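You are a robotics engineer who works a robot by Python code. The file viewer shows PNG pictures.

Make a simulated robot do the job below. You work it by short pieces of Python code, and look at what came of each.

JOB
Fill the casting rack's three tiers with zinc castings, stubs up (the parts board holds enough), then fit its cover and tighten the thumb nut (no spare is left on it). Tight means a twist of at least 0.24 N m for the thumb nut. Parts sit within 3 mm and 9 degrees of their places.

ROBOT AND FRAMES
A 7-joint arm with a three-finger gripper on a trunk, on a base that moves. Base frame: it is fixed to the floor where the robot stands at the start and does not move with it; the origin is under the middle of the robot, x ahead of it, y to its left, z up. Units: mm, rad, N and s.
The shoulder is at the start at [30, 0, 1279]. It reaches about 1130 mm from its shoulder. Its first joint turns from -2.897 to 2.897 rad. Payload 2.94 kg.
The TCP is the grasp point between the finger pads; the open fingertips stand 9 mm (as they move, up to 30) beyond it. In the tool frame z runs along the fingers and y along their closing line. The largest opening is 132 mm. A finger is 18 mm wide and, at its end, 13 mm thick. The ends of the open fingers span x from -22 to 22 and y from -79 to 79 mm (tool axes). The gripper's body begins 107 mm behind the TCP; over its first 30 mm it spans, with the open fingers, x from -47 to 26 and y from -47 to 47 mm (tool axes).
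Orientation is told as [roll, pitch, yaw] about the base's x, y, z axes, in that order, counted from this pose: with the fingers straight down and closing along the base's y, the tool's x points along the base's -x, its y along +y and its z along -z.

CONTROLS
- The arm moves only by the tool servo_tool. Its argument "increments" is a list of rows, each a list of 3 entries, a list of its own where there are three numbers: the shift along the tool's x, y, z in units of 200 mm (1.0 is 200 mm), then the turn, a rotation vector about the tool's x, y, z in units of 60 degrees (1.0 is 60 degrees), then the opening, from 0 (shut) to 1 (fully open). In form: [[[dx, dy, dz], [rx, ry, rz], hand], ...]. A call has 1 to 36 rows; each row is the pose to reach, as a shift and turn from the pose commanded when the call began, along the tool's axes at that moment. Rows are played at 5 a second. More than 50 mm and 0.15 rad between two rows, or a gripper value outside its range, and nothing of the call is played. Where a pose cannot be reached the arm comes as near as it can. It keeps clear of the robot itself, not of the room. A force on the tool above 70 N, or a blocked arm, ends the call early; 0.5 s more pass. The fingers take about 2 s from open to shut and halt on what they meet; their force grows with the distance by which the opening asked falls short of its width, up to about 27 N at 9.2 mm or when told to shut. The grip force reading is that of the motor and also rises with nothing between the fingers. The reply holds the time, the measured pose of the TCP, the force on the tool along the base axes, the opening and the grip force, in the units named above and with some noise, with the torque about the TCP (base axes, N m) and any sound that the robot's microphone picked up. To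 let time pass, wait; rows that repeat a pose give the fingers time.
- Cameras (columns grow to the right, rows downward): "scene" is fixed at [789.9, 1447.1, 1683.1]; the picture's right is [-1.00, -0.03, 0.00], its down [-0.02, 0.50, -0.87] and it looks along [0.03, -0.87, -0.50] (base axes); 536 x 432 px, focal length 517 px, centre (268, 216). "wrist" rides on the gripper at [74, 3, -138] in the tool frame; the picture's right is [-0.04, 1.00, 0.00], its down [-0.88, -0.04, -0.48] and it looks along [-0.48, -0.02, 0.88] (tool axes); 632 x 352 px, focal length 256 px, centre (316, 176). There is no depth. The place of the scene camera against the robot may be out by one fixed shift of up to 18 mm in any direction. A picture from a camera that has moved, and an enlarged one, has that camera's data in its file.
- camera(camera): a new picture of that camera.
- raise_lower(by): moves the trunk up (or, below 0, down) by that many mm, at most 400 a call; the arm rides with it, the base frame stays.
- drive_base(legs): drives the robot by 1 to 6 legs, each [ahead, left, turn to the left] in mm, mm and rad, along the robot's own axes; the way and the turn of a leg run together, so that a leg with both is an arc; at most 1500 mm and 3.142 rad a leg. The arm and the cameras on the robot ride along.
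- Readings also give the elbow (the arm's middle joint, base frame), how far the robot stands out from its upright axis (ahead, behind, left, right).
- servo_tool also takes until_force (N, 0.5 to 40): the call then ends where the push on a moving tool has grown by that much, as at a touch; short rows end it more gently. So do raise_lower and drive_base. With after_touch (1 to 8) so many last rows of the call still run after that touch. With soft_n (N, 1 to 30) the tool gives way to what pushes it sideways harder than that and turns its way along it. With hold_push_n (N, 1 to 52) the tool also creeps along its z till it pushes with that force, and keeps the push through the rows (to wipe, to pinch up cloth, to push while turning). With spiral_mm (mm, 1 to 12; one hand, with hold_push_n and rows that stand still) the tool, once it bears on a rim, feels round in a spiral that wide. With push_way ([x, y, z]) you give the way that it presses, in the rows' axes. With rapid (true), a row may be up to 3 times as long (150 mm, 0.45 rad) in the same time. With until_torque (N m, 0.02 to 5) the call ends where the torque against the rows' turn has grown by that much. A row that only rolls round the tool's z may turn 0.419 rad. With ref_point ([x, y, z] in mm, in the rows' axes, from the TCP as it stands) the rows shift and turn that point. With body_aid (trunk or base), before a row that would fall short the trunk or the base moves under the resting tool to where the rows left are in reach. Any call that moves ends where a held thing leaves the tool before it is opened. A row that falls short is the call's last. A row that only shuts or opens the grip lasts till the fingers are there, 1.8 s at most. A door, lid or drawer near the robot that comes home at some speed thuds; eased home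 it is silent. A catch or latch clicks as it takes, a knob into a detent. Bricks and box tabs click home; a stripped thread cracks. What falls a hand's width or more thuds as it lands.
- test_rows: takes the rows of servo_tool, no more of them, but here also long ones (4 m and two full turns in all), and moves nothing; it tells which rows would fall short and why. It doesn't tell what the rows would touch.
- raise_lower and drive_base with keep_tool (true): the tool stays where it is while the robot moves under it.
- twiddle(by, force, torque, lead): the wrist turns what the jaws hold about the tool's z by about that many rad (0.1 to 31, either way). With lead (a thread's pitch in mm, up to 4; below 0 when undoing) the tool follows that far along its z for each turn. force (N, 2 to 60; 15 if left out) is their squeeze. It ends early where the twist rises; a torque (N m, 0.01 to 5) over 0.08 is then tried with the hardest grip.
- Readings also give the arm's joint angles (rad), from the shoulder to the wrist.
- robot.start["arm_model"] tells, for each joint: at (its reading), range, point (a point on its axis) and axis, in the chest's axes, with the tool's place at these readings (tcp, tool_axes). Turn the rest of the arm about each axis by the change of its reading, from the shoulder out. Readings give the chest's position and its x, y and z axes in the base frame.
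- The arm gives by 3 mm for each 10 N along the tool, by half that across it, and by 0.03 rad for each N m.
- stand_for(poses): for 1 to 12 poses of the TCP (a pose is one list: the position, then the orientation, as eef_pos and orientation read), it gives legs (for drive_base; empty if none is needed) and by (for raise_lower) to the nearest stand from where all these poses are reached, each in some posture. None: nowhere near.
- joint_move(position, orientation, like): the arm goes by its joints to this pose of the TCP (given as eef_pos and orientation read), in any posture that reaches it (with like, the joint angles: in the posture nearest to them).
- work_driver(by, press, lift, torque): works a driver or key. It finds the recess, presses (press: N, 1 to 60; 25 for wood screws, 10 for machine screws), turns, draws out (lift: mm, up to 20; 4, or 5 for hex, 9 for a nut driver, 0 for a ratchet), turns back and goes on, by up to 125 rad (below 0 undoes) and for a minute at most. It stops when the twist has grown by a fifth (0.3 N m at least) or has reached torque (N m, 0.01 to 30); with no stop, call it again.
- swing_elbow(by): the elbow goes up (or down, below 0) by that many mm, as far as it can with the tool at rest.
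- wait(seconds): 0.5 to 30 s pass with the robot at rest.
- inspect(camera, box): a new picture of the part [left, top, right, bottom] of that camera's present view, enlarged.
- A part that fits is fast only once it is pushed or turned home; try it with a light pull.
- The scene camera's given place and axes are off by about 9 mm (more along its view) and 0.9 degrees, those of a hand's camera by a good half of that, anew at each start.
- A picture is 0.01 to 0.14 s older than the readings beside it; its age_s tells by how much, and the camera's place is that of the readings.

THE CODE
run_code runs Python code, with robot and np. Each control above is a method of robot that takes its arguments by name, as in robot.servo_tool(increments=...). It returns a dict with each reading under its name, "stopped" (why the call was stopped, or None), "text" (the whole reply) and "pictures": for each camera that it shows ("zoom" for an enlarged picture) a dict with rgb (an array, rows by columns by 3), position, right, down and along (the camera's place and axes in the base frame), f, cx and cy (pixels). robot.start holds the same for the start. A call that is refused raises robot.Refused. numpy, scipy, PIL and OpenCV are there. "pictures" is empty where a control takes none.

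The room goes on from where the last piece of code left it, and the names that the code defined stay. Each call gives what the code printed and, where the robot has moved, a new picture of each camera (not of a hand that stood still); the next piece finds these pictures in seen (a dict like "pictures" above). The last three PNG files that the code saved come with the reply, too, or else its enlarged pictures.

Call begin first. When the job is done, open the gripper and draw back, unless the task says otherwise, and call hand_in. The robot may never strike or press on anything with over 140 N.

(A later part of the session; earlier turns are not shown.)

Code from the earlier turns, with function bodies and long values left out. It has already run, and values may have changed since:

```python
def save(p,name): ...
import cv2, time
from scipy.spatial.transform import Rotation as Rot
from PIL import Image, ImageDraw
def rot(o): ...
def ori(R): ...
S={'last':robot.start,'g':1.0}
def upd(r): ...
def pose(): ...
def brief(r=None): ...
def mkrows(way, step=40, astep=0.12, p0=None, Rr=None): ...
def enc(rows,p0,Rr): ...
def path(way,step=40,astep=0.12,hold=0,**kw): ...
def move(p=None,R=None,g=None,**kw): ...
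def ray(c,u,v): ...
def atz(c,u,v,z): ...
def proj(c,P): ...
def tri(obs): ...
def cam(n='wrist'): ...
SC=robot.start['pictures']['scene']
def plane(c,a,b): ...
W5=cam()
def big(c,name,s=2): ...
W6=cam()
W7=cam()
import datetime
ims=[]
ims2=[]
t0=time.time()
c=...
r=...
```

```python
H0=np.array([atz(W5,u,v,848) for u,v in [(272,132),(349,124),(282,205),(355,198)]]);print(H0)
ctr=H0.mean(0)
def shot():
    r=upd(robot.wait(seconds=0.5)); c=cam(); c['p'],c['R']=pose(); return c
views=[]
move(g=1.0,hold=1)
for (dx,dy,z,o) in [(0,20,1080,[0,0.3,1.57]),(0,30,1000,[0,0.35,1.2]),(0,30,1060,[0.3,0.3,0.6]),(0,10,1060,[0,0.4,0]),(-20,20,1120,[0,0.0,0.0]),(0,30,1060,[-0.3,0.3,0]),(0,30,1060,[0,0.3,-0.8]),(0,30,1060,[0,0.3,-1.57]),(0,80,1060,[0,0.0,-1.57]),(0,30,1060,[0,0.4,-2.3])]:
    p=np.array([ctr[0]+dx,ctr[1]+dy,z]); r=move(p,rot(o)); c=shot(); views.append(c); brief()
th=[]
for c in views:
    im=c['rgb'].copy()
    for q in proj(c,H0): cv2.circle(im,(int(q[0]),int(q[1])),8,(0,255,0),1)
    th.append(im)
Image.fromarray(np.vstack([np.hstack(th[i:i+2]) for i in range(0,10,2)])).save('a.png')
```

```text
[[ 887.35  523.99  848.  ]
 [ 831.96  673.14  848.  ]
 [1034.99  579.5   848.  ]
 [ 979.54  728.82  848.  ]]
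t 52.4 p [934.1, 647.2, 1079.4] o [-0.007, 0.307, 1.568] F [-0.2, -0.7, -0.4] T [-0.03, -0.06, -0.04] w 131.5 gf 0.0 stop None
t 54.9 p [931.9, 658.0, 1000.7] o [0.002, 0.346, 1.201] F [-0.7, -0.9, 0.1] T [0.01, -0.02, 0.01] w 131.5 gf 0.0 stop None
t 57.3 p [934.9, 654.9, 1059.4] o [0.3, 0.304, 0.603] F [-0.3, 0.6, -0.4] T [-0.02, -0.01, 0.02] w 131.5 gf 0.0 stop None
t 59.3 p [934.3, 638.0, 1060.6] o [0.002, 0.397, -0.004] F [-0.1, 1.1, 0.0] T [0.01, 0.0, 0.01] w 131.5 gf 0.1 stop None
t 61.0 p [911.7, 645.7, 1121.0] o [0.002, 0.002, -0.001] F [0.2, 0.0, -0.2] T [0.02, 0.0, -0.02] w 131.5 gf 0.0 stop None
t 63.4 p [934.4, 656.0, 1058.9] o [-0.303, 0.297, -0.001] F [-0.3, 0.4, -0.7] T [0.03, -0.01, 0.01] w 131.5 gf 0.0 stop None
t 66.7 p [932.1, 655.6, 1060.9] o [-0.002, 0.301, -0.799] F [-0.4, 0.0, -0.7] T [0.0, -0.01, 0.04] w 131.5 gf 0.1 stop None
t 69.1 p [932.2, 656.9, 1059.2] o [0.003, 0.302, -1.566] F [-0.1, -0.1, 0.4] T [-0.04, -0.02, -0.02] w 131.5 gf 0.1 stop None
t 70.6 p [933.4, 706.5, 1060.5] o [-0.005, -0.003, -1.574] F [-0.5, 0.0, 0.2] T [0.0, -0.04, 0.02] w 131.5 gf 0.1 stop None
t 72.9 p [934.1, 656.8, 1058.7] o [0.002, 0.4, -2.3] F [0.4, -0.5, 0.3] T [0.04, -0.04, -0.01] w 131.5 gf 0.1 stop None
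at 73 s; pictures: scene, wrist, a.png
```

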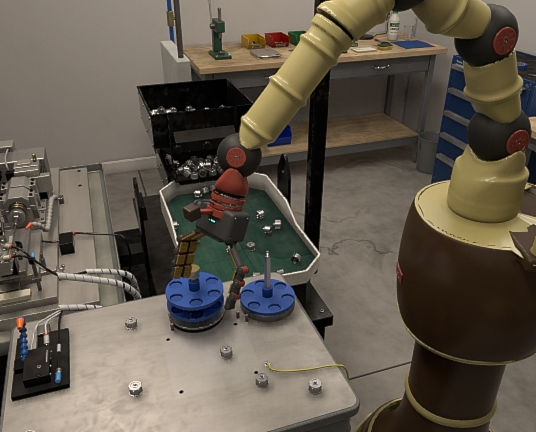

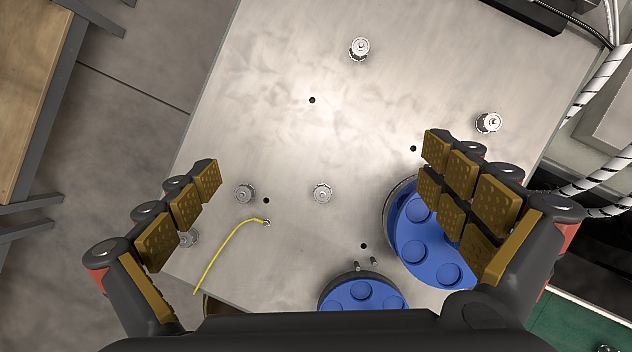

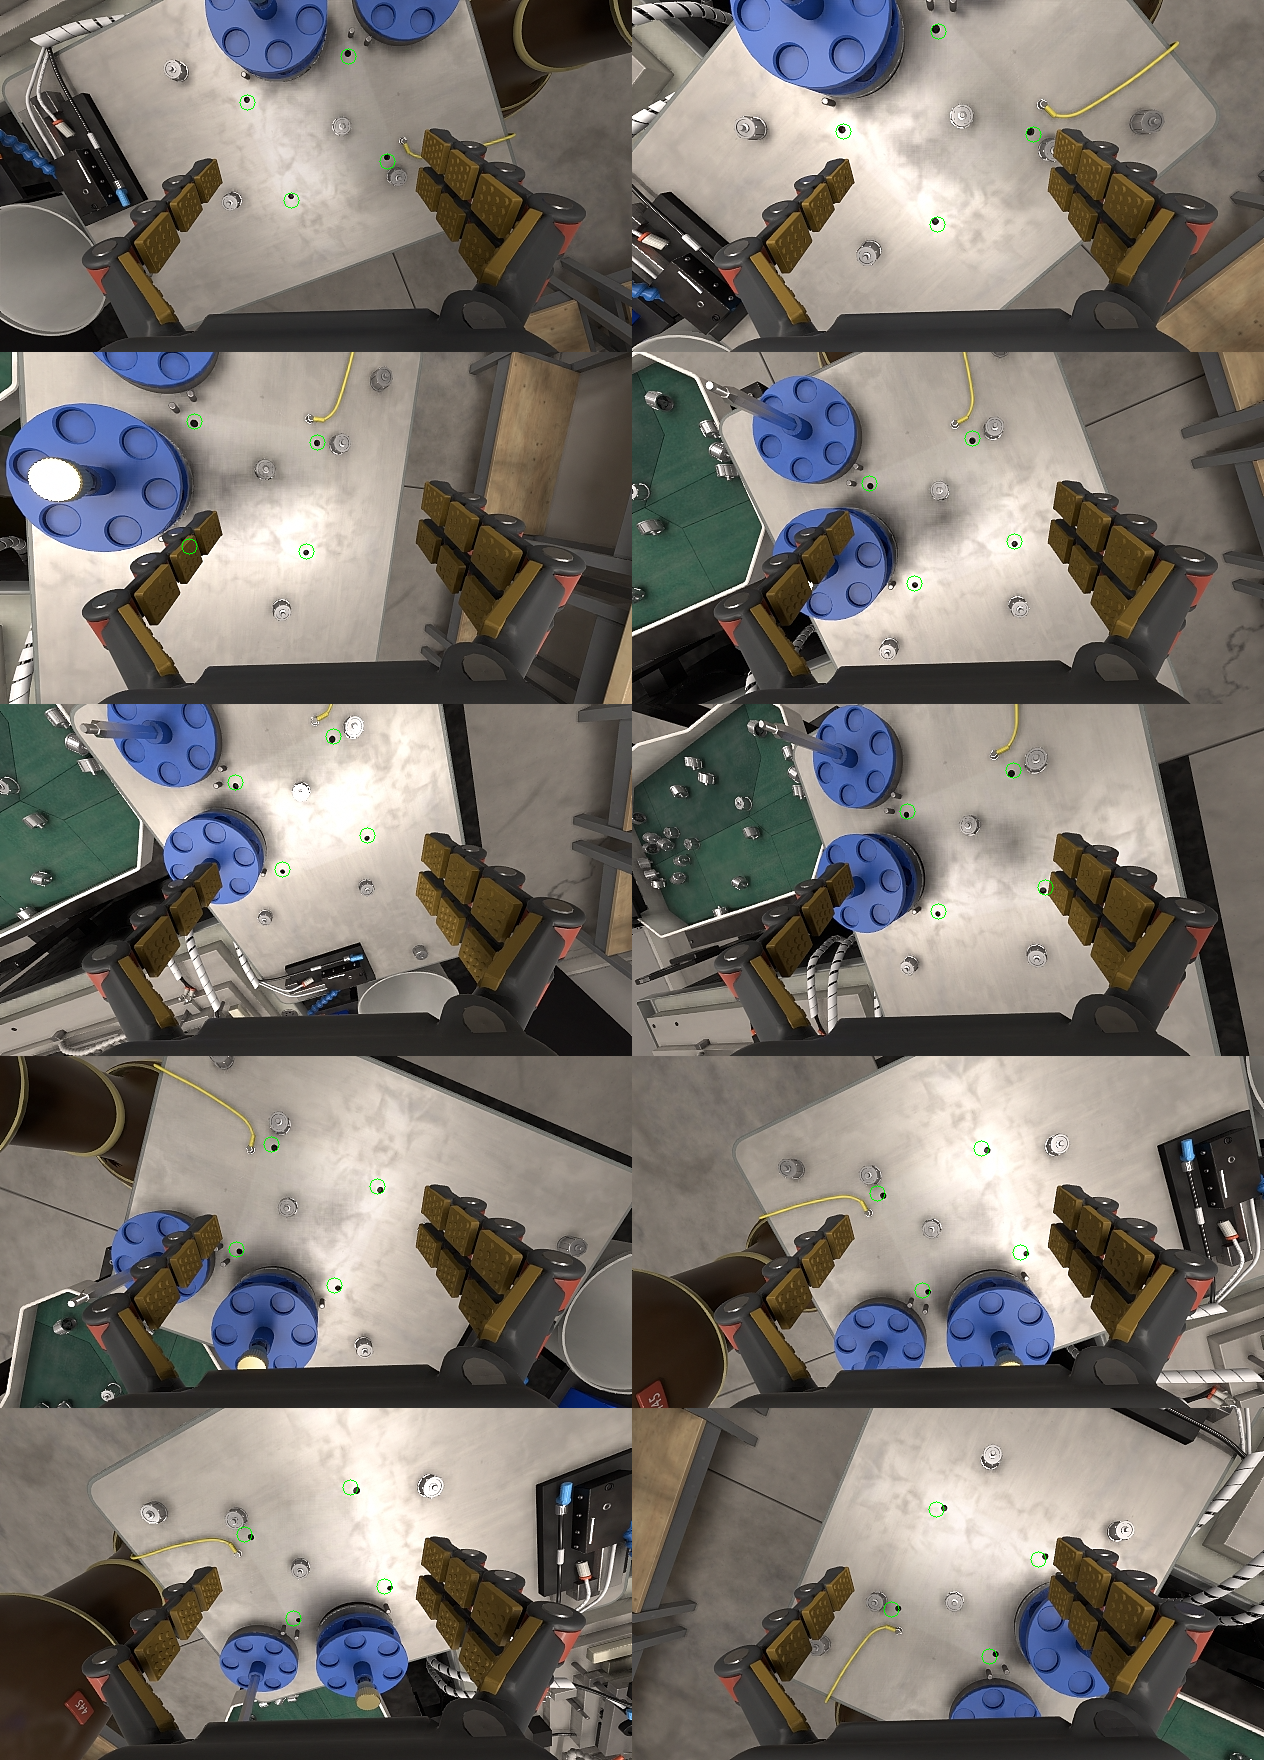

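```python
from scipy.optimize import least_squares
from scipy import ndimage as ndi
def darkdot(c,q,rad=9):
    g=c['rgb'].astype(float).mean(2); x0,y0=int(q[0]),int(q[1])
    if x0<14 or y0<14 or x0>617 or y0>337: return None
    w=g[y0-13:y0+14,x0-13:x0+14]; bg=np.median(w)
    m=w<0.4*bg; lab,n=ndi.label(m); best=None
    for i in range(1,n+1):
        a=(lab==i).sum(); cy,cx=ndi.center_of_mass(lab==i); d=np.hypot(cx-13,cy-13)
        if 12<a<70 and d<rad and (best is None or d<best[0]): best=(d,i)
    if best is None: return None
    mm=ndi.binary_dilation(lab==best[1],iterations=1); wt=np.clip(0.8*bg-w,0,0.6*bg)*mm
    cy,cx=ndi.center_of_mass(wt); return np.array([x0-13+cx+0.5,y0-13+cy+0.5])
obs=[]
for i,c in enumerate(views):
    for j,q in enumerate(proj(c,H0)):
        d=darkdot(c,q)
        if d is not None: obs.append((i,j,d))
print(len(obs))
# nominal mount
for c in views[:3]:
    Rc=np.array([c['right'],c['down'],c['along']]).T
    print((c['R'].T@(c['position']-c['p'])).round(2),(c['R'].T@Rc).round(4).tolist())
def camfix(c,x):
    Rc=np.array([c['right'],c['down'],c['along']]).T
    R2=Rc@Rot.from_rotvec(x[3:6]).as_matrix(); d=dict(c)
    d['position']=np.array(c['position'])+Rc@x[:3]; d['right'],d['down'],d['along']=R2.T
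    return d
def res(x):
    P=x[6:18].reshape(4,3); cs=[camfix(c,x) for c in views]
    if len(x)>18:
        for c in cs: c['f']=c['f']*(1+x[18])
    return np.concatenate([proj(cs[i],P[j])-d for i,j,d in obs])
for extra in ([],[0.]):
    s=least_squares(res,np.r_[np.zeros(6),H0.ravel(),extra],loss='soft_l1',x_scale='jac')
    print(s.x[:6].round(4).tolist(),s.x[18:],s.x[6:18].reshape(4,3),np.sqrt((s.fun**2).mean()))
    if not extra: XC=s.x[:6].copy(); HH=s.x[6:18].reshape(4,3).copy(); f0=s.fun.reshape(-1,2)
for (i,j,d),e in zip(obs,f0): print(i,j,e,end='; ')
```

```text
39
[  73.83    3.46 -136.92] [[-0.0429, -0.8784, -0.4759], [0.999, -0.0373, -0.0211], [0.0008, -0.4764, 0.8793]]
[  74.15    2.75 -136.43] [[-0.0463, -0.8788, -0.475], [0.9989, -0.041, -0.0214], [-0.0007, -0.4755, 0.8797]]
[  73.84    3.72 -138.61] [[-0.0422, -0.8784, -0.4758], [0.9991, -0.0379, -0.0186], [-0.0016, -0.4763, 0.8793]]
[-1.121, 1.389, -6.7596, -0.0025, -0.0068, 0.0026] [] [[ 891.49  519.38  850.62]
 [ 835.2   669.11  849.52]
 [1041.22  575.29  850.69]
 [ 985.32  725.25  850.07]] 0.2938109684037187
[-1.3426, 1.6842, -9.9421, -0.0017, -0.0061, 0.0023] [0.01] [[ 891.75  519.85  851.07]
 [ 835.67  669.02  850.32]
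 [1040.67  575.75  851.63]
 [ 985.11  724.96  850.72]] 0.2885593130590737
0 0 [ 0.05 -0.17]; 0 1 [ 0.12 -0.07]; 0 2 [-0.26 -0.07]; 0 3 [-0.09  0.19]; 1 0 [ 0.1 -0. ]; 1 1 [0.29 0.03]; 1 2 [-0.05  0.31]; 1 3 [0.15 0.26]; 2 0 [-0.15 -0.12]; 2 1 [-0.15 -0.08]; 2 3 [-0.2  -0.07]; 3 0 [-0.44  0.25]; 3 1 [-0.55  0.14]; 3 2 [-0.46  0.09]; 3 3 [-0.62  0.06]; 4 0 [0.55 0.38]; 4 1 [0.5  0.36]; 4 2 [0.23 0.05]; 4 3 [0.14 0.3 ]; 5 0 [ 0.05 -0.74]; 5 1 [-0.05 -0.58]; 5 2 [ 0.06 -0.83]; 5 3 [-0.12 -0.93]; 6 0 [0.37 0.34]; 6 1 [0.43 0.43]; 6 2 [0.36 0.26]; 6 3 [0.4  0.29]; 7 0 [-0.1  -0.19]; 7 1 [-0.1  -0.17]; 7 2 [-0.05 -0.19]; 7 3 [-0.03 -0.23]; 8 0 [-0.   -0.14]; 8 1 [ 0.13 -0.22]; 8 2 [-0.24  0.04]; 8 3 [ 0.04 -0.05]; 9 0 [-0.22  0.08]; 9 1 [-0.03  0.17]; 9 2 [-0.01  0.18]; 9 3 [-0.08  0.12];
at 73 s; pictures: none, as the robot has not moved
```

```python
MT=np.mean([c['R'].T@(c['position']-c['p']) for c in views],0)
MR=Rot.from_matrix([c['R'].T@np.array([c['right'],c['down'],c['along']]).T for c in views]).mean().as_matrix()
print(MT,MR.round(4).tolist())
for c in views:
    Rc=np.array([c['right'],c['down'],c['along']]).T
    print((c['position']-c['p']-c['R']@MT).round(2),(Rot.from_matrix(Rc@(c['R']@MR).T).as_rotvec()*1000).round(1))
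def viaTCP(c):
    d=dict(c); d['position']=c['p']+c['R']@MT; d['right'],d['down'],d['along']=(c['R']@MR).T; return d
v2=[viaTCP(c) for c in views]
def res2(x):
    P=x[6:18].reshape(4,3); cs=[camfix(c,x) for c in v2]
    return np.concatenate([proj(cs[i],P[j])-d for i,j,d in obs])
s=least_squares(res2,np.r_[np.zeros(6),H0.ravel()],loss='soft_l1',x_scale='jac')
print(s.x[:6].round(4).tolist(),s.x[6:18].reshape(4,3),np.sqrt((s.fun**2).mean()))
```

```text
[  73.88    3.58 -137.85] [[-0.0431, -0.8784, -0.4759], [0.9991, -0.0379, -0.0205], [-0.0, -0.4764, 0.8793]]
[ 0.13 -0.24 -0.9 ] [-0.  -0.7  0.5]
[ 0.51 -0.98 -1.24] [-1.1 -0.1 -3.3]
[0.27 0.08 0.72] [1.6 0.9 0.3]
[-0.58 -0.97  0.2 ] [0.  0.5 0.4]
[-0.2  -0.98  0.7 ] [-1.5  0.2  2.5]
[1.41 0.42 0.29] [-1.9  0.6  1.1]
[-1.26  0.23 -0.35] [ 1.  -2.3 -1.4]
[ 1.37  0.25 -0.1 ] [-2.5  0.5 -1.9]
[ 1.09 -1.18  0.29] [ 1.4 -0.2  0.5]
[ 0.66 -0.51  0.75] [0.  0.2 0.9]
[-1.7216, 0.2151, -3.7203, -0.004, -0.0046, 0.0019] [[ 891.62  521.06  850.81]
 [ 835.72  669.38  850.32]
 [1039.7   576.93  851.56]
 [ 984.27  725.2   850.48]] 0.35389274622310185
at 73 s; pictures: none, as the robot has not moved
```

```python
def avgc(c,w=0.5):
    a=viaTCP(c); d=dict(c); d['position']=(1-w)*np.array(c['position'])+w*a['position']
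    R1=np.array([c['right'],c['down'],c['along']]).T;R2=np.array([a['right'],a['down'],a['along']]).T
    d['right'],d['down'],d['along']=Rot.from_matrix([R1,R2]).mean(weights=[1-w,w]).as_matrix().T; return d
for w in (0,0.25,0.5,0.75,1):
    v2=[avgc(c,w) for c in views]
    s=least_squares(res2,np.r_[np.zeros(6),H0.ravel()],x_scale='jac')
    print(w,s.x[:6].round(4).tolist(),s.x[8:18:3],np.sqrt((s.fun**2).mean()))
# FK from joints
AM=robot.start['arm_model']
def fk(r):
    q=r['joint angles']; T=np.eye(4)
    for i in range(7):
        a=np.array(AM['axis'][i]);a/=np.linalg.norm(a);pt=np.array(AM['point'][i]);Ri=Rot.from_rotvec(a*(q[i]-AM['at'][i])).as_matrix()
        Ti=np.eye(4);Ti[:3,:3]=Ri;Ti[:3,3]=pt-Ri@pt;T=T@Ti
    C=np.array(r['chest axes']).T
    return np.array(r['chest position'])+C@(T[:3,:3]@AM['tcp']+T[:3,3])
print(fk(S['last']),S['last']['eef_pos'])
```

```text
0 [-1.2187, 1.3397, -6.7905, -0.0026, -0.0065, 0.0019] [850.57 849.46 850.67 850.09] 0.29407420602942225
0.25 [-1.3586, 1.0564, -5.8316, -0.0029, -0.006, 0.002] [850.78 849.82 851.03 850.34] 0.2431043691938078
0.5 [-1.4839, 0.7788, -4.9466, -0.0033, -0.0055, 0.0021] [850.93 850.11 851.32 850.53] 0.23680585399050433
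0.75 [-1.5946, 0.507, -4.1356, -0.0036, -0.0051, 0.0022] [851.02 850.35 851.56 850.66] 0.27903335431125853
1 [-1.6902, 0.2413, -3.3988, -0.0039, -0.0048, 0.0024] [851.04 850.54 851.74 850.75] 0.3533467121546236
[ 931.12  657.74 1063.96] [934.1, 656.8, 1058.7]
at 73 s; pictures: none, as the robot has not moved
```

```python
v2=[avgc(c,0.4) for c in views]
s=least_squares(res2,np.r_[np.zeros(6),H0.ravel()],x_scale='jac'); XC=s.x[:6].copy(); HH=s.x[6:].reshape(4,3); print(XC.round(4).tolist(),HH)
def calib(c):
    c=dict(c); c['p'],c['R']=pose(); c['raw']={k:c[k] for k in ('position','right','down','along')}
    return camfix(avgc(c,0.4),XC)
def shot(wait=True):
    if wait: upd(robot.wait(seconds=0.5))
    return calib(cam())
def zoom(box):
    return calib(robot.inspect(camera='wrist',box=[int(b) for b in box])['pictures']['zoom'])
def zoomat(c,P,half=53):
    u,v=proj(c,P); hv=half*352/632
    u=np.clip(u,half,632-half); v=np.clip(v,hv,352-hv)
    return zoom([round(u-half),round(v-hv),round(u+half),round(v+hv)])
views=[camfix(c,XC) for c in v2]
C0,e=tri([(views[0],341.5,126),(views[3],940-632,491-352),(views[7],932-632,1228-1056),(views[9],322.5,193.5)]);print(C0,e)
r=move([934,657,1060],rot([0,0.3,-1.0]))
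r=move([900,640,1000],rot([0,0.3,0.3]))
r=move([C0[0]-10,C0[1]+10,925],rot([0,0.35,0.3]));c1=shot();z1=zoomat(c1,C0);save(z1,'a.png');print(z1['f'],z1['rgb'].shape)
r=move([C0[0]-40,C0[1]+25,915],rot([0,-0.6,-0.3]));c2=shot();z2=zoomat(c2,C0);save(z2,'b.png')
```

```text
[-1.4356, 0.8892, -5.2917, -0.0031, -0.0057, 0.0021] [[ 891.63  520.21  850.88]
 [ 835.52  669.18  850.  ]
 [1040.52  576.05  851.21]
 [ 984.82  725.17  850.46]]
[903.27 620.22 853.72] [0.7, 1.1, 0.2, 0.4]
1527.3 (352, 632, 3)
at 82 s; pictures: scene, wrist, a.png, b.png
```

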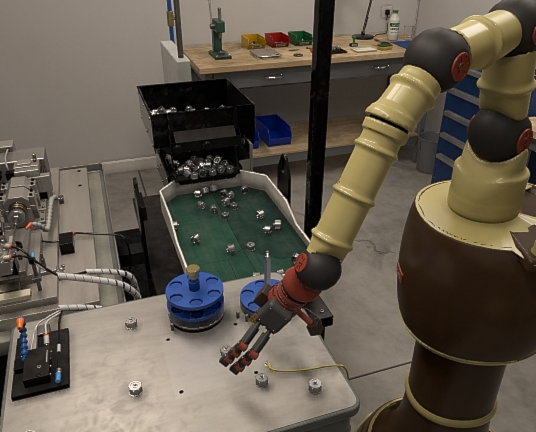

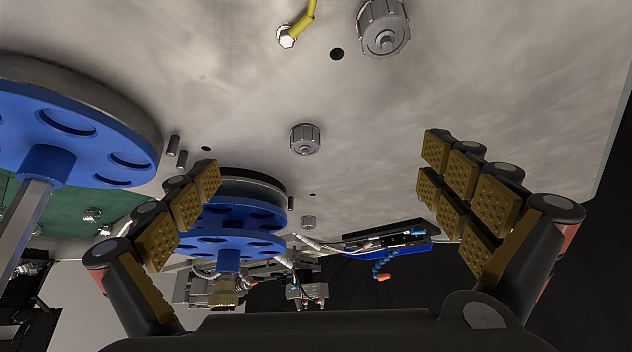

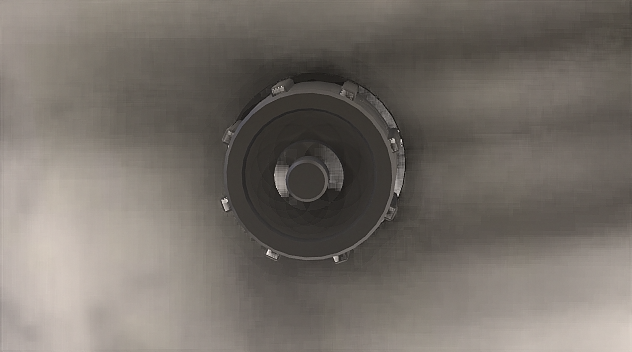

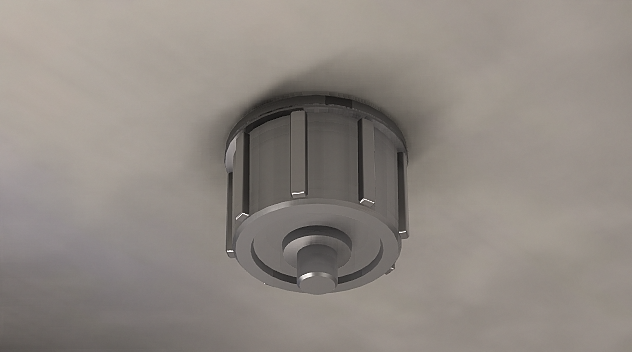

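```python
brief()
P,e=tri([(z1,307,181),(z2,317,285.5)]);print('stub top',P,e)
Pb,e=tri([(z1,309.5,176),(z2,316.5,247)]);print('body top',Pb,e)
d=(P-z2['position'])@z2['along']; print('scale',d/z2['f'],'dia flange',(409-224)*((np.array([P[0],P[1],852])-z2['position'])@z2['along'])/z2['f'],'body',(399-234)*((Pb-z2['position'])@z2['along'])/z2['f'],'stub',38*d/z2['f'])
r=move([880,660,1060],rot([0,0.0,0.0]))
RK=np.array([812,450,880.]);ST=np.array([976,490,930.])
rv=[]
for p,o in [([830,500,1075],[0,0.35,0]),([810,500,1060],[0,0.1,-1.3]),([770,470,1060],[0,-0.3,-0.3])]:
    move(p,rot(o));c=shot();z=zoomat(c,RK,150);rv.append((c,z))
Image.fromarray(np.vstack([z['rgb'] for c,z in rv])).save('a.png')
```

```text
t 82.5 p [862.5, 647.2, 916.2] o [0.001, -0.599, -0.304] F [0.3, 0.1, -0.4] T [-0.02, 0.01, -0.04] w 131.5 gf 0.0 stop None
stub top [901.65 620.13 874.22] [0.3, 0.3]
body top [901.79 620.07 867.51] [0.3, 0.3]
scale 0.14437373795465724 dia flange 27.934373306712114 body 24.166710667007422 stub 5.486202042276974
at 92 s; pictures: scene, wrist, a.png
```

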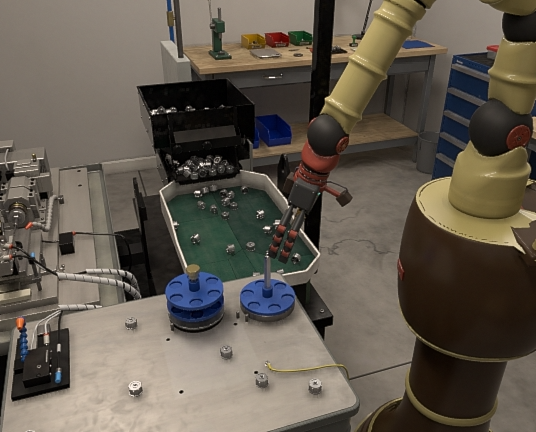

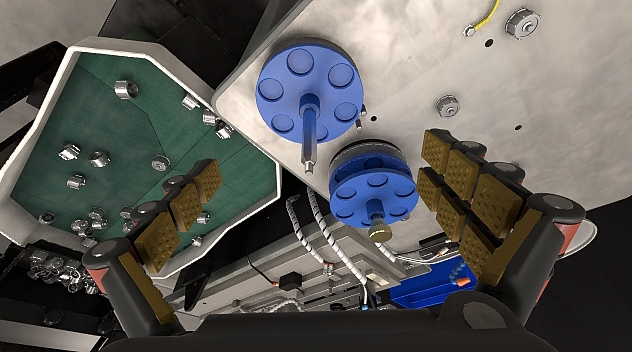

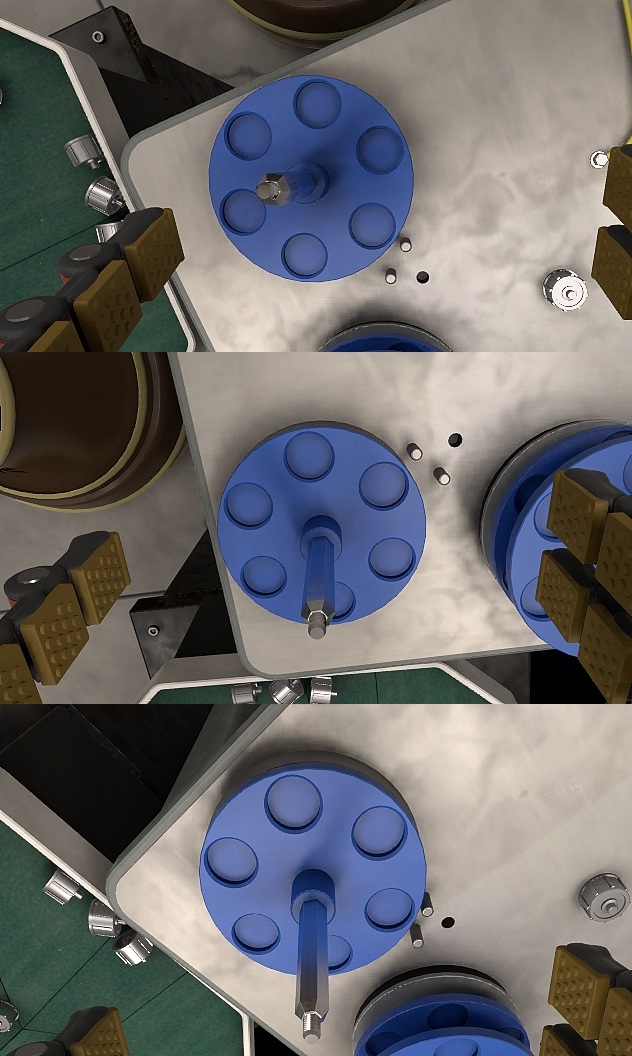

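```python
def ortho(c,ctr,z,half=80,res=4):
    # image: up=+x, left=+y
    n=int(2*half*res); a=(np.arange(n)+0.5)/res-half
    X=ctr[0]-a[:,None]+0*a[None,:]; Y=ctr[1]-a[None,:]+0*a[:,None]
    uv=proj(c,np.stack([X,Y,np.full_like(X,z)],-1)).astype(np.float32)-0.5
    return cv2.remap(c['rgb'],uv[...,0],uv[...,1],cv2.INTER_CUBIC)
def o2w(ctr,col,row,half=80,res=4): return np.array([ctr[0]-(row/res-half),ctr[1]-(col/res-half)])
def w2o(ctr,P,half=80,res=4): return np.array([(ctr[1]-P[1]+half)*res,(ctr[0]-P[0]+half)*res])
z0,z1_,z2_=[z for c,z in rv]
for a,b in [((317.5,104),(293.5,98)),((249,136),(232,158)),((242,212),(255.5,229)),((372,225),(388,204)),((380,149),(379,126))]:
    print(tri([(z0,*a),(z2_,*b)]))
print('post top',tri([(z0,266,190),(z1_,317,280),(z2_,311,329)]))
def circ(C,r,n=72,ax=None):
    t=np.linspace(0,2*np.pi,n,endpoint=False); return np.array(C)+r*np.stack([np.cos(t),np.sin(t),0*t],-1)
Image.fromarray(np.hstack([ortho(z,RK,879,80,3) for c,z in rv])).save('a.png')
```

```text
(array([766.33, 453.83, 876.67]), [0.9, 0.9])
(array([784.75, 407.9 , 879.16]), [0.7, 0.7])
(array([834.23, 399.14, 878.22]), [1.1, 1.1])
(array([846.75, 485.03, 877.36]), [0.5, 0.5])
(array([796.95, 493.07, 877.15]), [0.9, 0.9])
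post top (array([ 816.  ,  446.15, 1005.27]), [1.0, 0.9, 0.9])
at 92 s; pictures: a.png
```

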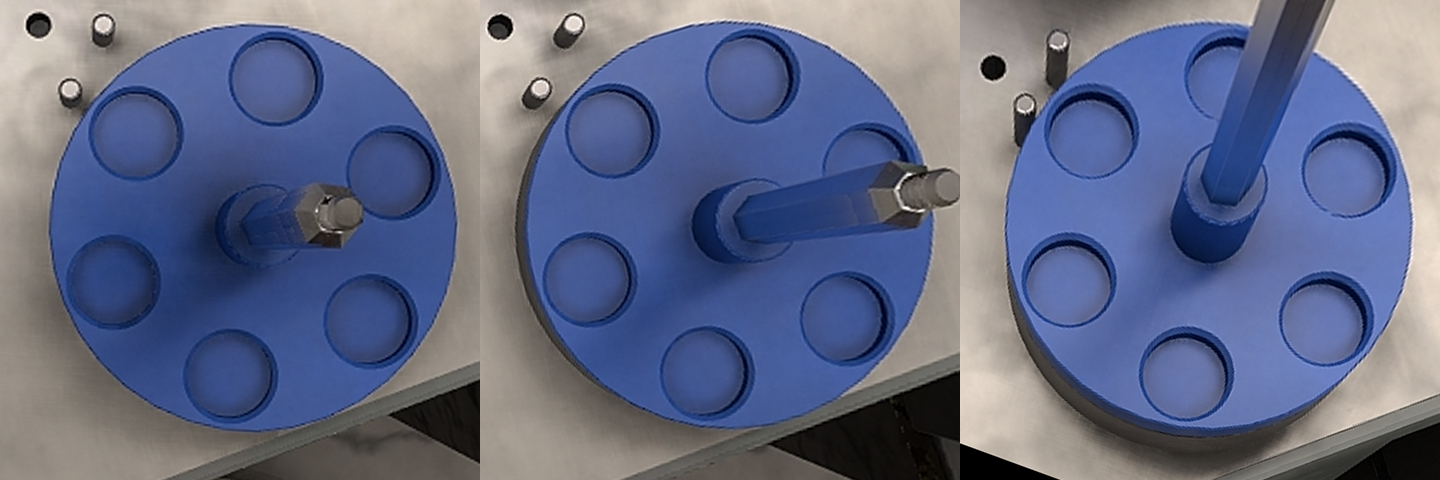

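```python
r=move([830,380,1130],rot([0,0.1,-0.3]))
bv=[]
for p,o in [([830,230,1060],[0,0.35,-0.5]),([900,130,1000],[0,0.3,-0.5]),([960,40,1000],[0,0.1,-0.9]),([980,0,1000],[0,0.2,-1.4])]:
    move(p,rot(o));c=shot();bv.append(c);brief()
BC=np.array([920,0])
Image.fromarray(np.vstack([np.hstack([ortho(c,BC,810,330,1) for c in bv[:2]]),np.hstack([ortho(c,BC,810,330,1) for c in bv[2:]])])).save('a.png')
Image.fromarray(np.vstack([np.hstack([c['rgb'] for c in bv[:2]]),np.hstack([c['rgb'] for c in bv[2:]])])).save('b.png')
```

```text
t 96.6 p [829.3, 231.1, 1059.4] o [-0.003, 0.35, -0.505] F [-0.8, -0.4, -0.1] T [0.0, -0.02, 0.0] w 131.5 gf 0.0 stop None
t 98.4 p [899.1, 127.2, 1002.3] o [0.006, 0.299, -0.495] F [-0.6, 0.3, -0.3] T [0.02, 0.02, 0.01] w 131.5 gf 0.1 stop None
t 100.9 p [959.5, 40.3, 999.5] o [-0.005, 0.098, -0.9] F [0.9, 0.3, -0.1] T [0.02, 0.02, 0.0] w 131.5 gf 0.1 stop None
t 102.9 p [979.6, 1.2, 999.5] o [-0.003, 0.203, -1.402] F [0.2, 0.0, -0.6] T [-0.02, -0.01, 0.03] w 131.5 gf 0.0 stop None
at 103 s; pictures: scene, wrist, a.png, b.png
```

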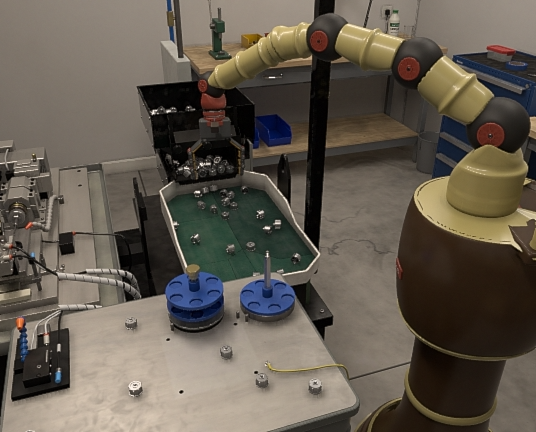

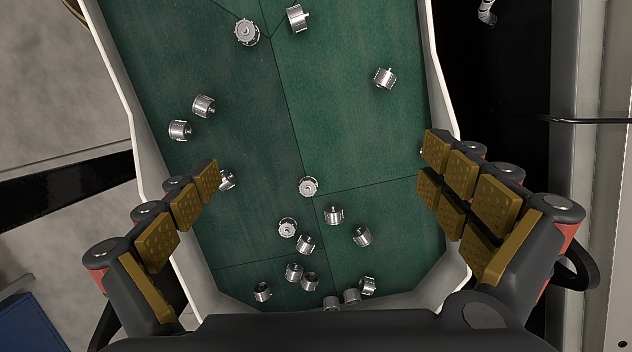

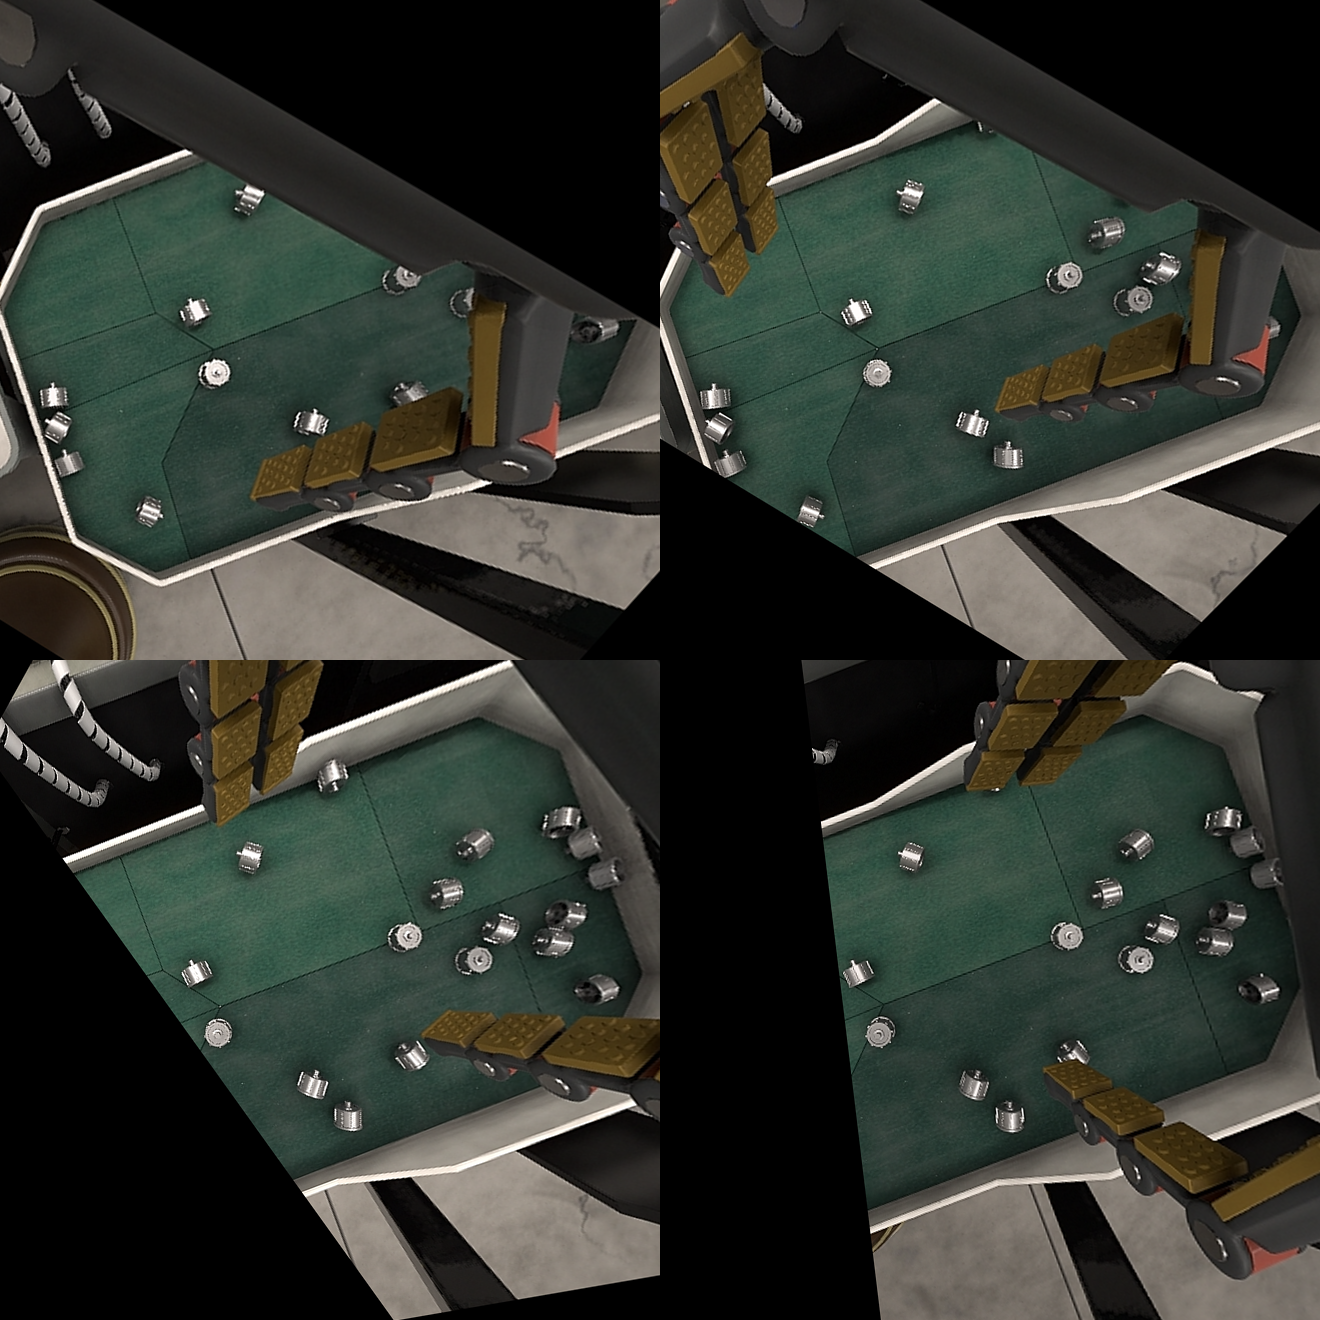

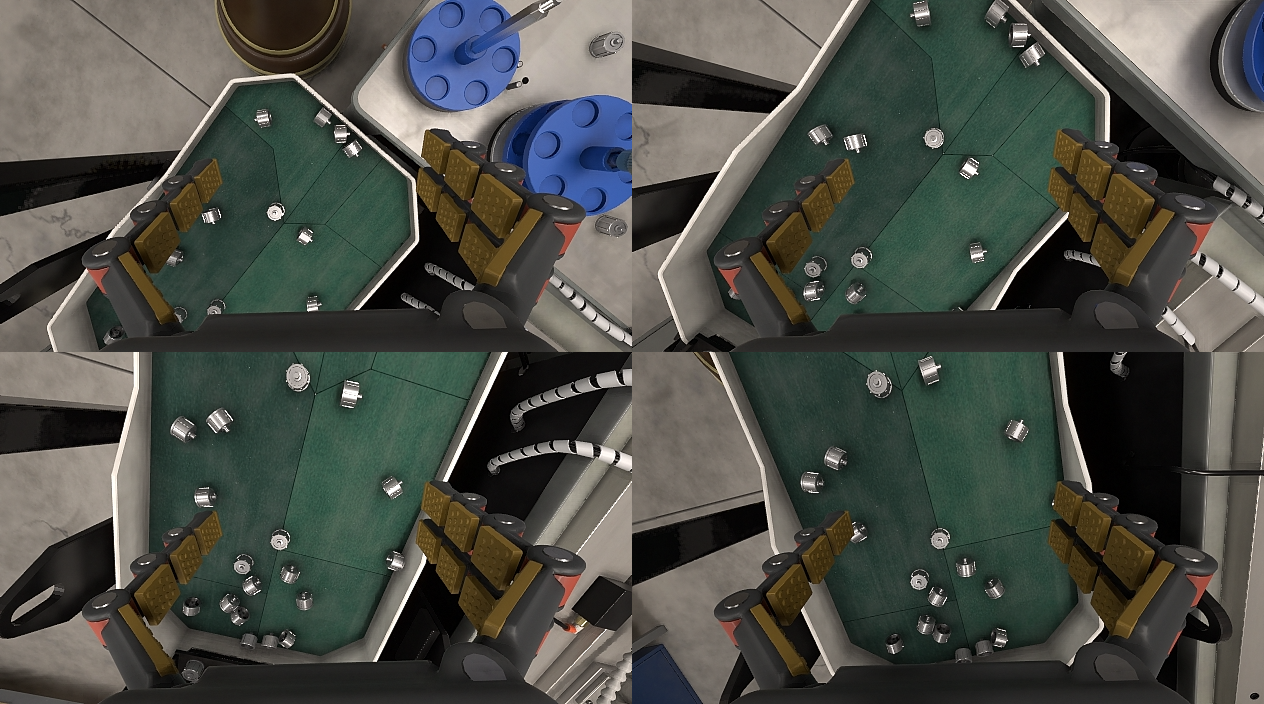

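```python
def G(w): return w/132.
def precise(p,R,g=None,tol=0.6,n=3,**kw):
    r=move(p,R,g,**kw)
    for i in range(n):
        if r['stopped']: break
        pp,RR=pose()
        if np.linalg.norm(pp-p)<tol and np.linalg.norm(Rot.from_matrix(RR.T@R).as_rotvec())<0.006: break
        r=move(p,R)
    return r
def touch(d,dist,f=3,step=1.0,**kw):
    p0,Rr=pose(); d=np.array(d,float); n=int(np.ceil(dist/step))
    rows=[(p0+d*dist*(i+1)/n,Rr,S['g']) for i in range(n)]
    r=upd(robot.servo_tool(increments=enc(rows,p0,Rr),until_force=f,**kw)); return r
Rd=rot([0,0,-0.4])
for xy in [(1000,20),(1000,200),(820,130)]:
    move([xy[0],xy[1],900],Rd,G(34),hold=1)
    move([xy[0],xy[1],845],Rd,until_force=3)
    r=touch([0,0,-1],30,3); brief(); 
    r=upd(robot.wait(seconds=0.5)); brief()
    move([xy[0],xy[1],900],Rd)
print(r['text'])
```

```text
t 113.3 p [1000.0, 21.0, 824.4] o [0.0, -0.004, -0.407] F [0.4, 1.0, 2.2] T [0.03, 0.02, 0.0] w 34.1 gf 0.1 stop stopped in row 24: the force on the tool changed by as much as was asked; the commanded pose now lies on the row's line, as far along as the tool got
t 113.8 p [1000.0, 21.0, 824.4] o [0.0, -0.004, -0.407] F [-0.6, 1.0, 1.6] T [0.07, 0.04, 0.0] w 34.1 gf 0.0 stop None
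t 124.2 p [999.9, 201.7, 825.1] o [0.003, 0.005, -0.397] F [0.0, 0.2, 0.2] T [-0.01, 0.0, 0.02] w 34.1 gf 0.5 stop stopped in row 24: the force on the tool changed by as much as was asked; the commanded pose now lies on the row's line, as far along as the tool got
t 124.7 p [999.8, 201.7, 825.1] o [0.003, 0.005, -0.397] F [0.1, -1.0, 0.0] T [0.0, 0.03, -0.03] w 34.1 gf 0.0 stop None
t 135.2 p [819.8, 128.5, 825.5] o [0.001, 0.002, -0.402] F [-0.5, -0.6, -0.1] T [-0.01, 0.01, -0.01] w 34.1 gf 0.1 stop stopped in row 24: the force on the tool changed by as much as was asked; the commanded pose now lies on the row's line, as far along as the tool got
t 135.7 p [819.7, 128.5, 825.6] o [0.001, 0.002, -0.402] F [0.1, 0.3, 0.4] T [-0.01, -0.03, -0.03] w 34.1 gf 0.0 stop None
clock: 135.7
eef_pos: [819.7, 128.5, 825.6]
orientation: [0.001, 0.002, -0.402]
force: [0.1, 0.3, 0.4]
mean force: [0.18, -0.35, -0.1]
wrist_torque: [-0.01, -0.03, -0.03]
grip_width: 34.1
gripper_force: 0.0
joint angles: [0.464, 0.723, 0.642, 1.408, 0.003, 0.365, -0.063]
elbow: [646.7, 215.9, 1466.8]
trunk travel left (down, up): [-358.0, 182.0]
robot x, y, heading: [278.3, 381.1, 0.003]
stands out: [602.0, 290.0, 270.0, 313.0]
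chest position: [288.0, 380.1, 1293.2]
chest axes: [[1.0, 0.0031, -0.0051], [-0.0031, 1.0, 0.0014], [0.0051, -0.0013, 1.0]]
at 136 s; pictures: scene, wrist
```

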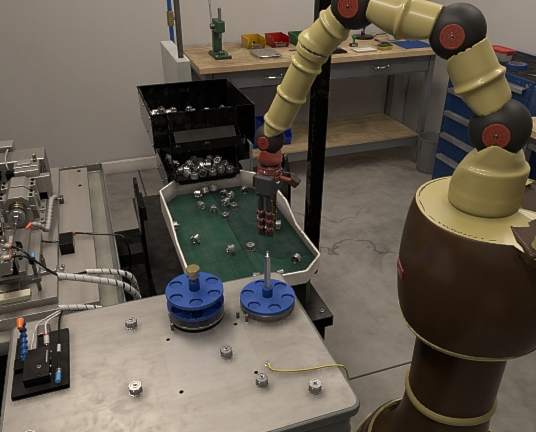

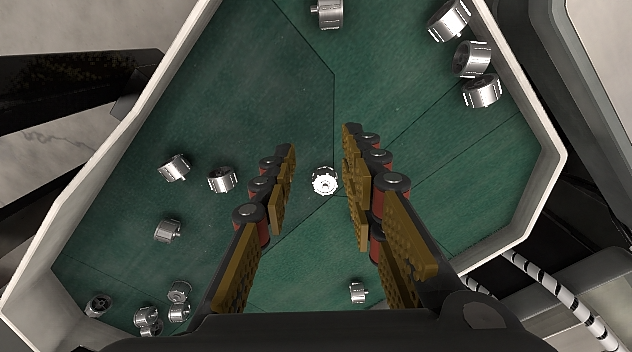

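```python
move([820,130,1080],Rd)
move([900,600,1080],rot([0,0,0.3]))
move([930,700,1000],rot([0,0,0.3]))
move([930,700,895],until_force=3)
r=touch([0,0,-1],25,3); brief(); 
move([930,700,1000],rot([0,0,0.3]))
c=shot()
zf=zoom([236,100,396,190]);save(zf,'a.png')
# side view of the fingers by scene camera
move([930,700,1000],rot([0,0,0.0]))
p,R=pose();uv=proj(SC,p)
z=robot.inspect(camera='scene',box=[int(uv[0]-45),int(uv[1]-45),int(uv[0]+45),int(uv[1]+27)])['pictures']['zoom'];save(z,'b.png');print(z['f'],np.linalg.norm(p-z['position']))
move([930,700,1000],rot([0,0,np.pi/2]))
z=robot.inspect(camera='scene',box=[int(uv[0]-45),int(uv[1]-45),int(uv[0]+45),int(uv[1]+27)])['pictures']['zoom'];save(z,'c.png')
```

```text
t 152.5 p [929.5, 698.5, 879.2] o [0.004, 0.003, 0.304] F [-0.3, -0.2, -0.1] T [0.01, -0.02, 0.0] w 34.1 gf 0.0 stop stopped in row 19: the force on the tool changed by as much as was asked; the commanded pose now lies on the row's line, as far along as the tool got
3078.7 1021.9075104920208
at 159 s; pictures: scene, wrist, a.png, b.png, c.png
```

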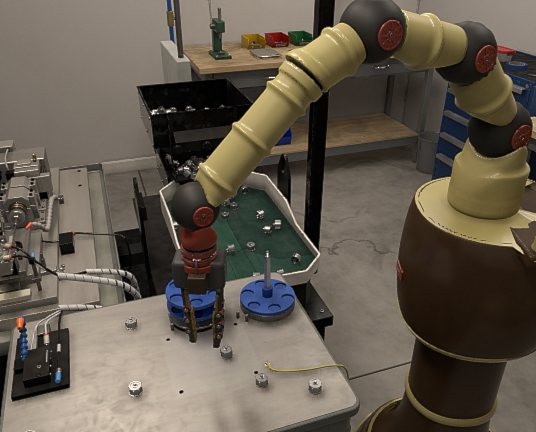

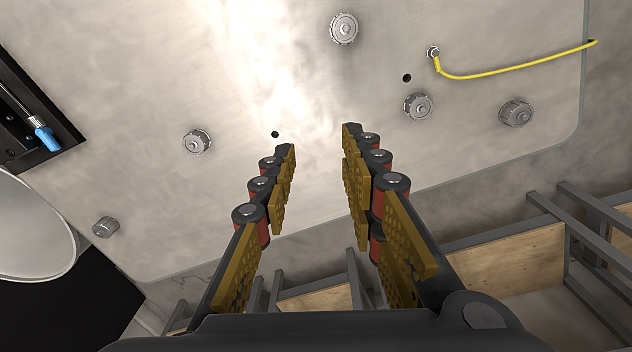

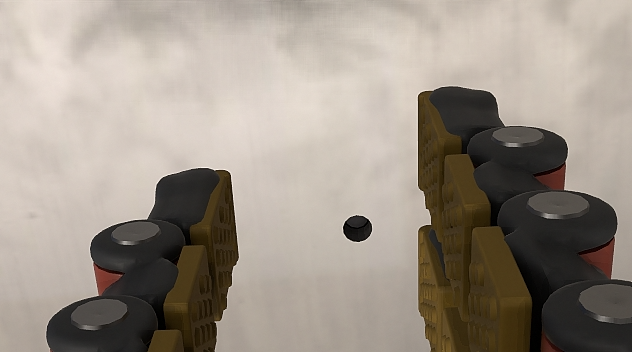

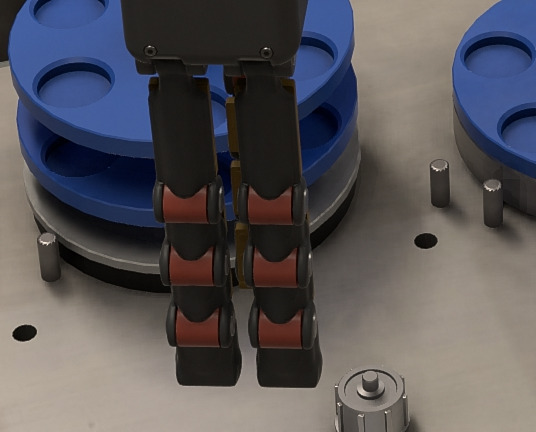

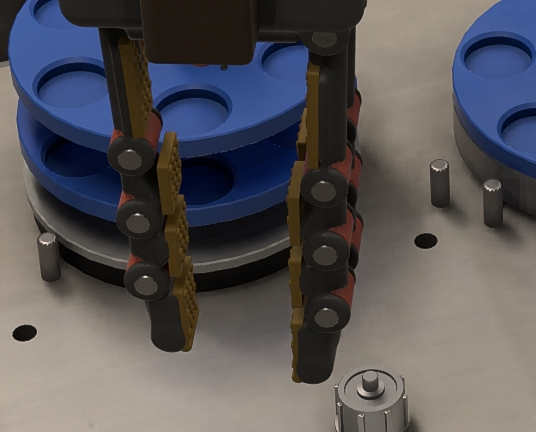

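```python
ZM=796.6; ZT=850.7; TIP=28.5
move([900,620,1080],rot([0,0,0.3]),1.0)
move([900,250,1080],rot([0,0.3,-0.4]))
def lookpose(P,yaw,pitch=0.35,dist=90):
    # TCP on the camera's axis to P, dist beyond TCP
    R=rot([0,pitch,yaw]); a=R@MR[:,2]
    return np.array(P,float)-a*dist,R
p,R=lookpose([908,124,810],-0.4,0.45,100);move(p,R);c=shot();z=zoomat(c,[908,124,810],90)
save(z,'a.png')
def gmask(im):
    f=cv2.GaussianBlur(im.astype(np.float32),(0,0),1.0)
    return (f[...,1]-f[...,0])/(f[...,1]+f[...,0]+8)
gm=gmask(z['rgb']);Image.fromarray(np.clip(gm*800,0,255).astype(np.uint8)).save('b.png')
```

```text
at 166 s; pictures: scene, wrist, a.png, b.png
```

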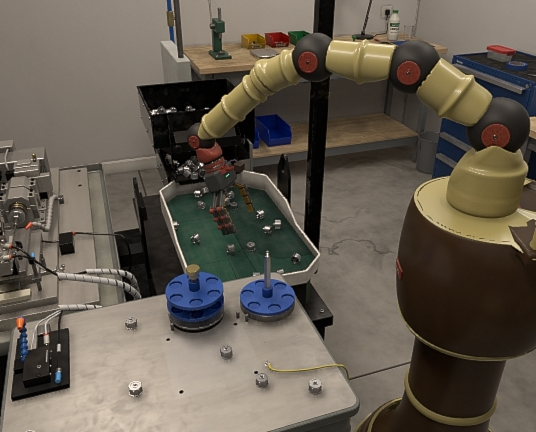

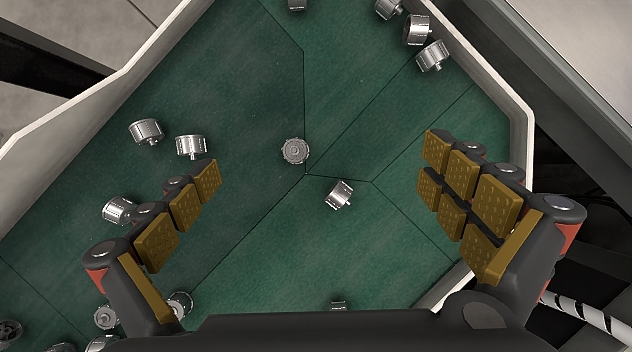

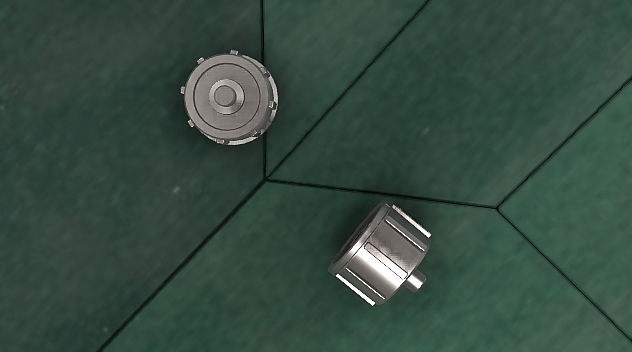

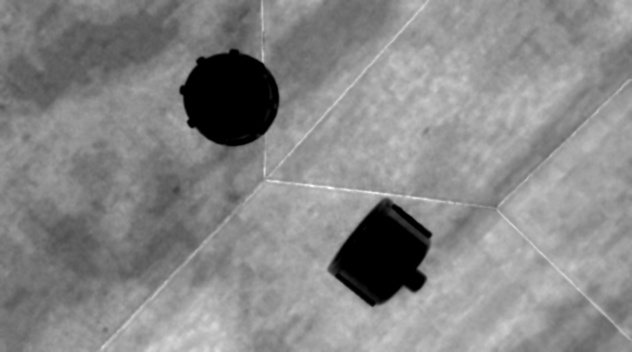

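```python
from scipy.optimize import minimize
TT=np.linspace(0,2*np.pi,40,endpoint=False)
def castmodel(base,a):
    a=np.array(a,float);a/=np.linalg.norm(a);u=np.cross(a,[0.3,0.5,0.81]);u/=np.linalg.norm(u);v=np.cross(a,u)
    ring=np.cos(TT)[:,None]*u+np.sin(TT)[:,None]*v
    body=np.vstack([base+a*s+ring*r for s,r in [(0,13.9),(1.8,13.9),(15.3,12.9),(17,12.0)]])
    stub=np.vstack([base+a*s+ring*r for s,r in [(17,2.75),(23.5,2.75)]])
    return body,stub
def cast3d(k,zf=None):
    zf=ZM if zf is None else zf
    if len(k)==2: return castmodel(np.array([k[0],k[1],zf]),[0,0,1])
    a=np.array([np.cos(k[2]),np.sin(k[2]),0]); return castmodel(np.array([k[0],k[1],zf+13.6])-8.5*a,a)
def sil(c,parts,off,shape):
    m=np.zeros(shape,np.uint8)
    for P in parts:
        h=cv2.convexHull(np.round((proj(c,P)-0.5-off)*16).astype(np.int32)); cv2.fillConvexPoly(m,h,255,cv2.LINE_AA,4)
    return m.astype(np.float32)/255
def prep(c,xy):
    P=np.array([xy[0],xy[1],ZM+12]);q=proj(c,P);s=c['f']/((P-c['position'])@c['along']);h=int(36*s)
    x0,y0=max(0,int(q[0])-h),max(0,int(q[1])-h);x1,y1=min(632,int(q[0])+h),min(352,int(q[1])+h)
    fg=np.clip((0.11-gmask(c['rgb'])[y0:y1,x0:x1])/0.06,0,1)
    return dict(c=c,off=np.array([x0,y0]),fg=fg,s=s,ker=cv2.getStructuringElement(cv2.MORPH_ELLIPSE,(2*int(2*s)+1,)*2))
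def cost(k,ps):
    parts=cast3d(k);t=0
    for p in ps:
        m=sil(p['c'],parts,p['off'],p['fg'].shape);ring=cv2.dilate(m,p['ker'])-m
        t+=((m*(1-p['fg'])).sum()+0.6*(ring*p['fg']).sum())/p['s']**2
    return t/len(ps)
def fitcast(cs,xy,h=None,kinds=('up','lie')):
    ps=[prep(c,xy) for c in cs];out=[]
    starts=[]
    if 'up' in kinds: starts.append([xy[0],xy[1]])
    if 'lie' in kinds: starts+=[[xy[0],xy[1],a] for a in (np.arange(8)*np.pi/4 if h is None else [h-0.2,h+0.2])]
    for k in starts:
        k=np.array(k,float);sc=np.array([3,3,0.25])[:len(k)]
        r=minimize(lambda x:cost(k+x*sc,ps),np.zeros(len(k)),method='Nelder-Mead',options=dict(initial_simplex=np.vstack([np.zeros(len(k)),np.eye(len(k))]),xatol=0.02,fatol=0.05))
        out.append((r.fun,k+r.x*sc))
    out.sort(key=lambda t:t[0]);return out[0][1],out[0][0],out
def drawcast(c,ks,im=None,zf=None):
    im=c['rgb'].copy() if im is None else im
    for k in ks:
        for P in cast3d(k,zf):
            h=cv2.convexHull(np.round((proj(c,P)-0.5)*16).astype(np.int32));cv2.polylines(im,[h],True,(255,60,0),1,cv2.LINE_AA,4)
    return im
t0=time.time()
k1,f1,o1=fitcast([z],(878,113));k2,f2,o2=fitcast([z],(938,134));print(k1,f1,[round(o[0]) for o in o1]);print(k2,f2,[round(o[0]) for o in o2],time.time()-t0)
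ia=drawcast(z,[k1,k2])
p,R=lookpose([908,124,810],0.9,0.1,100);move(p,R);cb=shot();zb=zoomat(cb,[908,124,810],90)
print(fitcast([zb],k1[:2])[:2],fitcast([zb],k2[:2])[:2])
Image.fromarray(np.vstack([ia,drawcast(zb,[k1,k2])])).save('a.png')
```

```text
[876.61 111.3 ] 16.9195246104373 [17, 75, 76, 76, 77, 77, 77, 79, 80]
[936.44 131.99   0.45] 26.12032449022867 [26, 26, 60, 97, 97, 99, 99, 99, 100] 2.330786943435669
(array([877.36, 111.42]), np.float64(32.62586254552698)) (array([937.17, 131.95,   0.42]), np.float64(46.46979563931917))
at 170 s; pictures: scene, wrist, a.png
```

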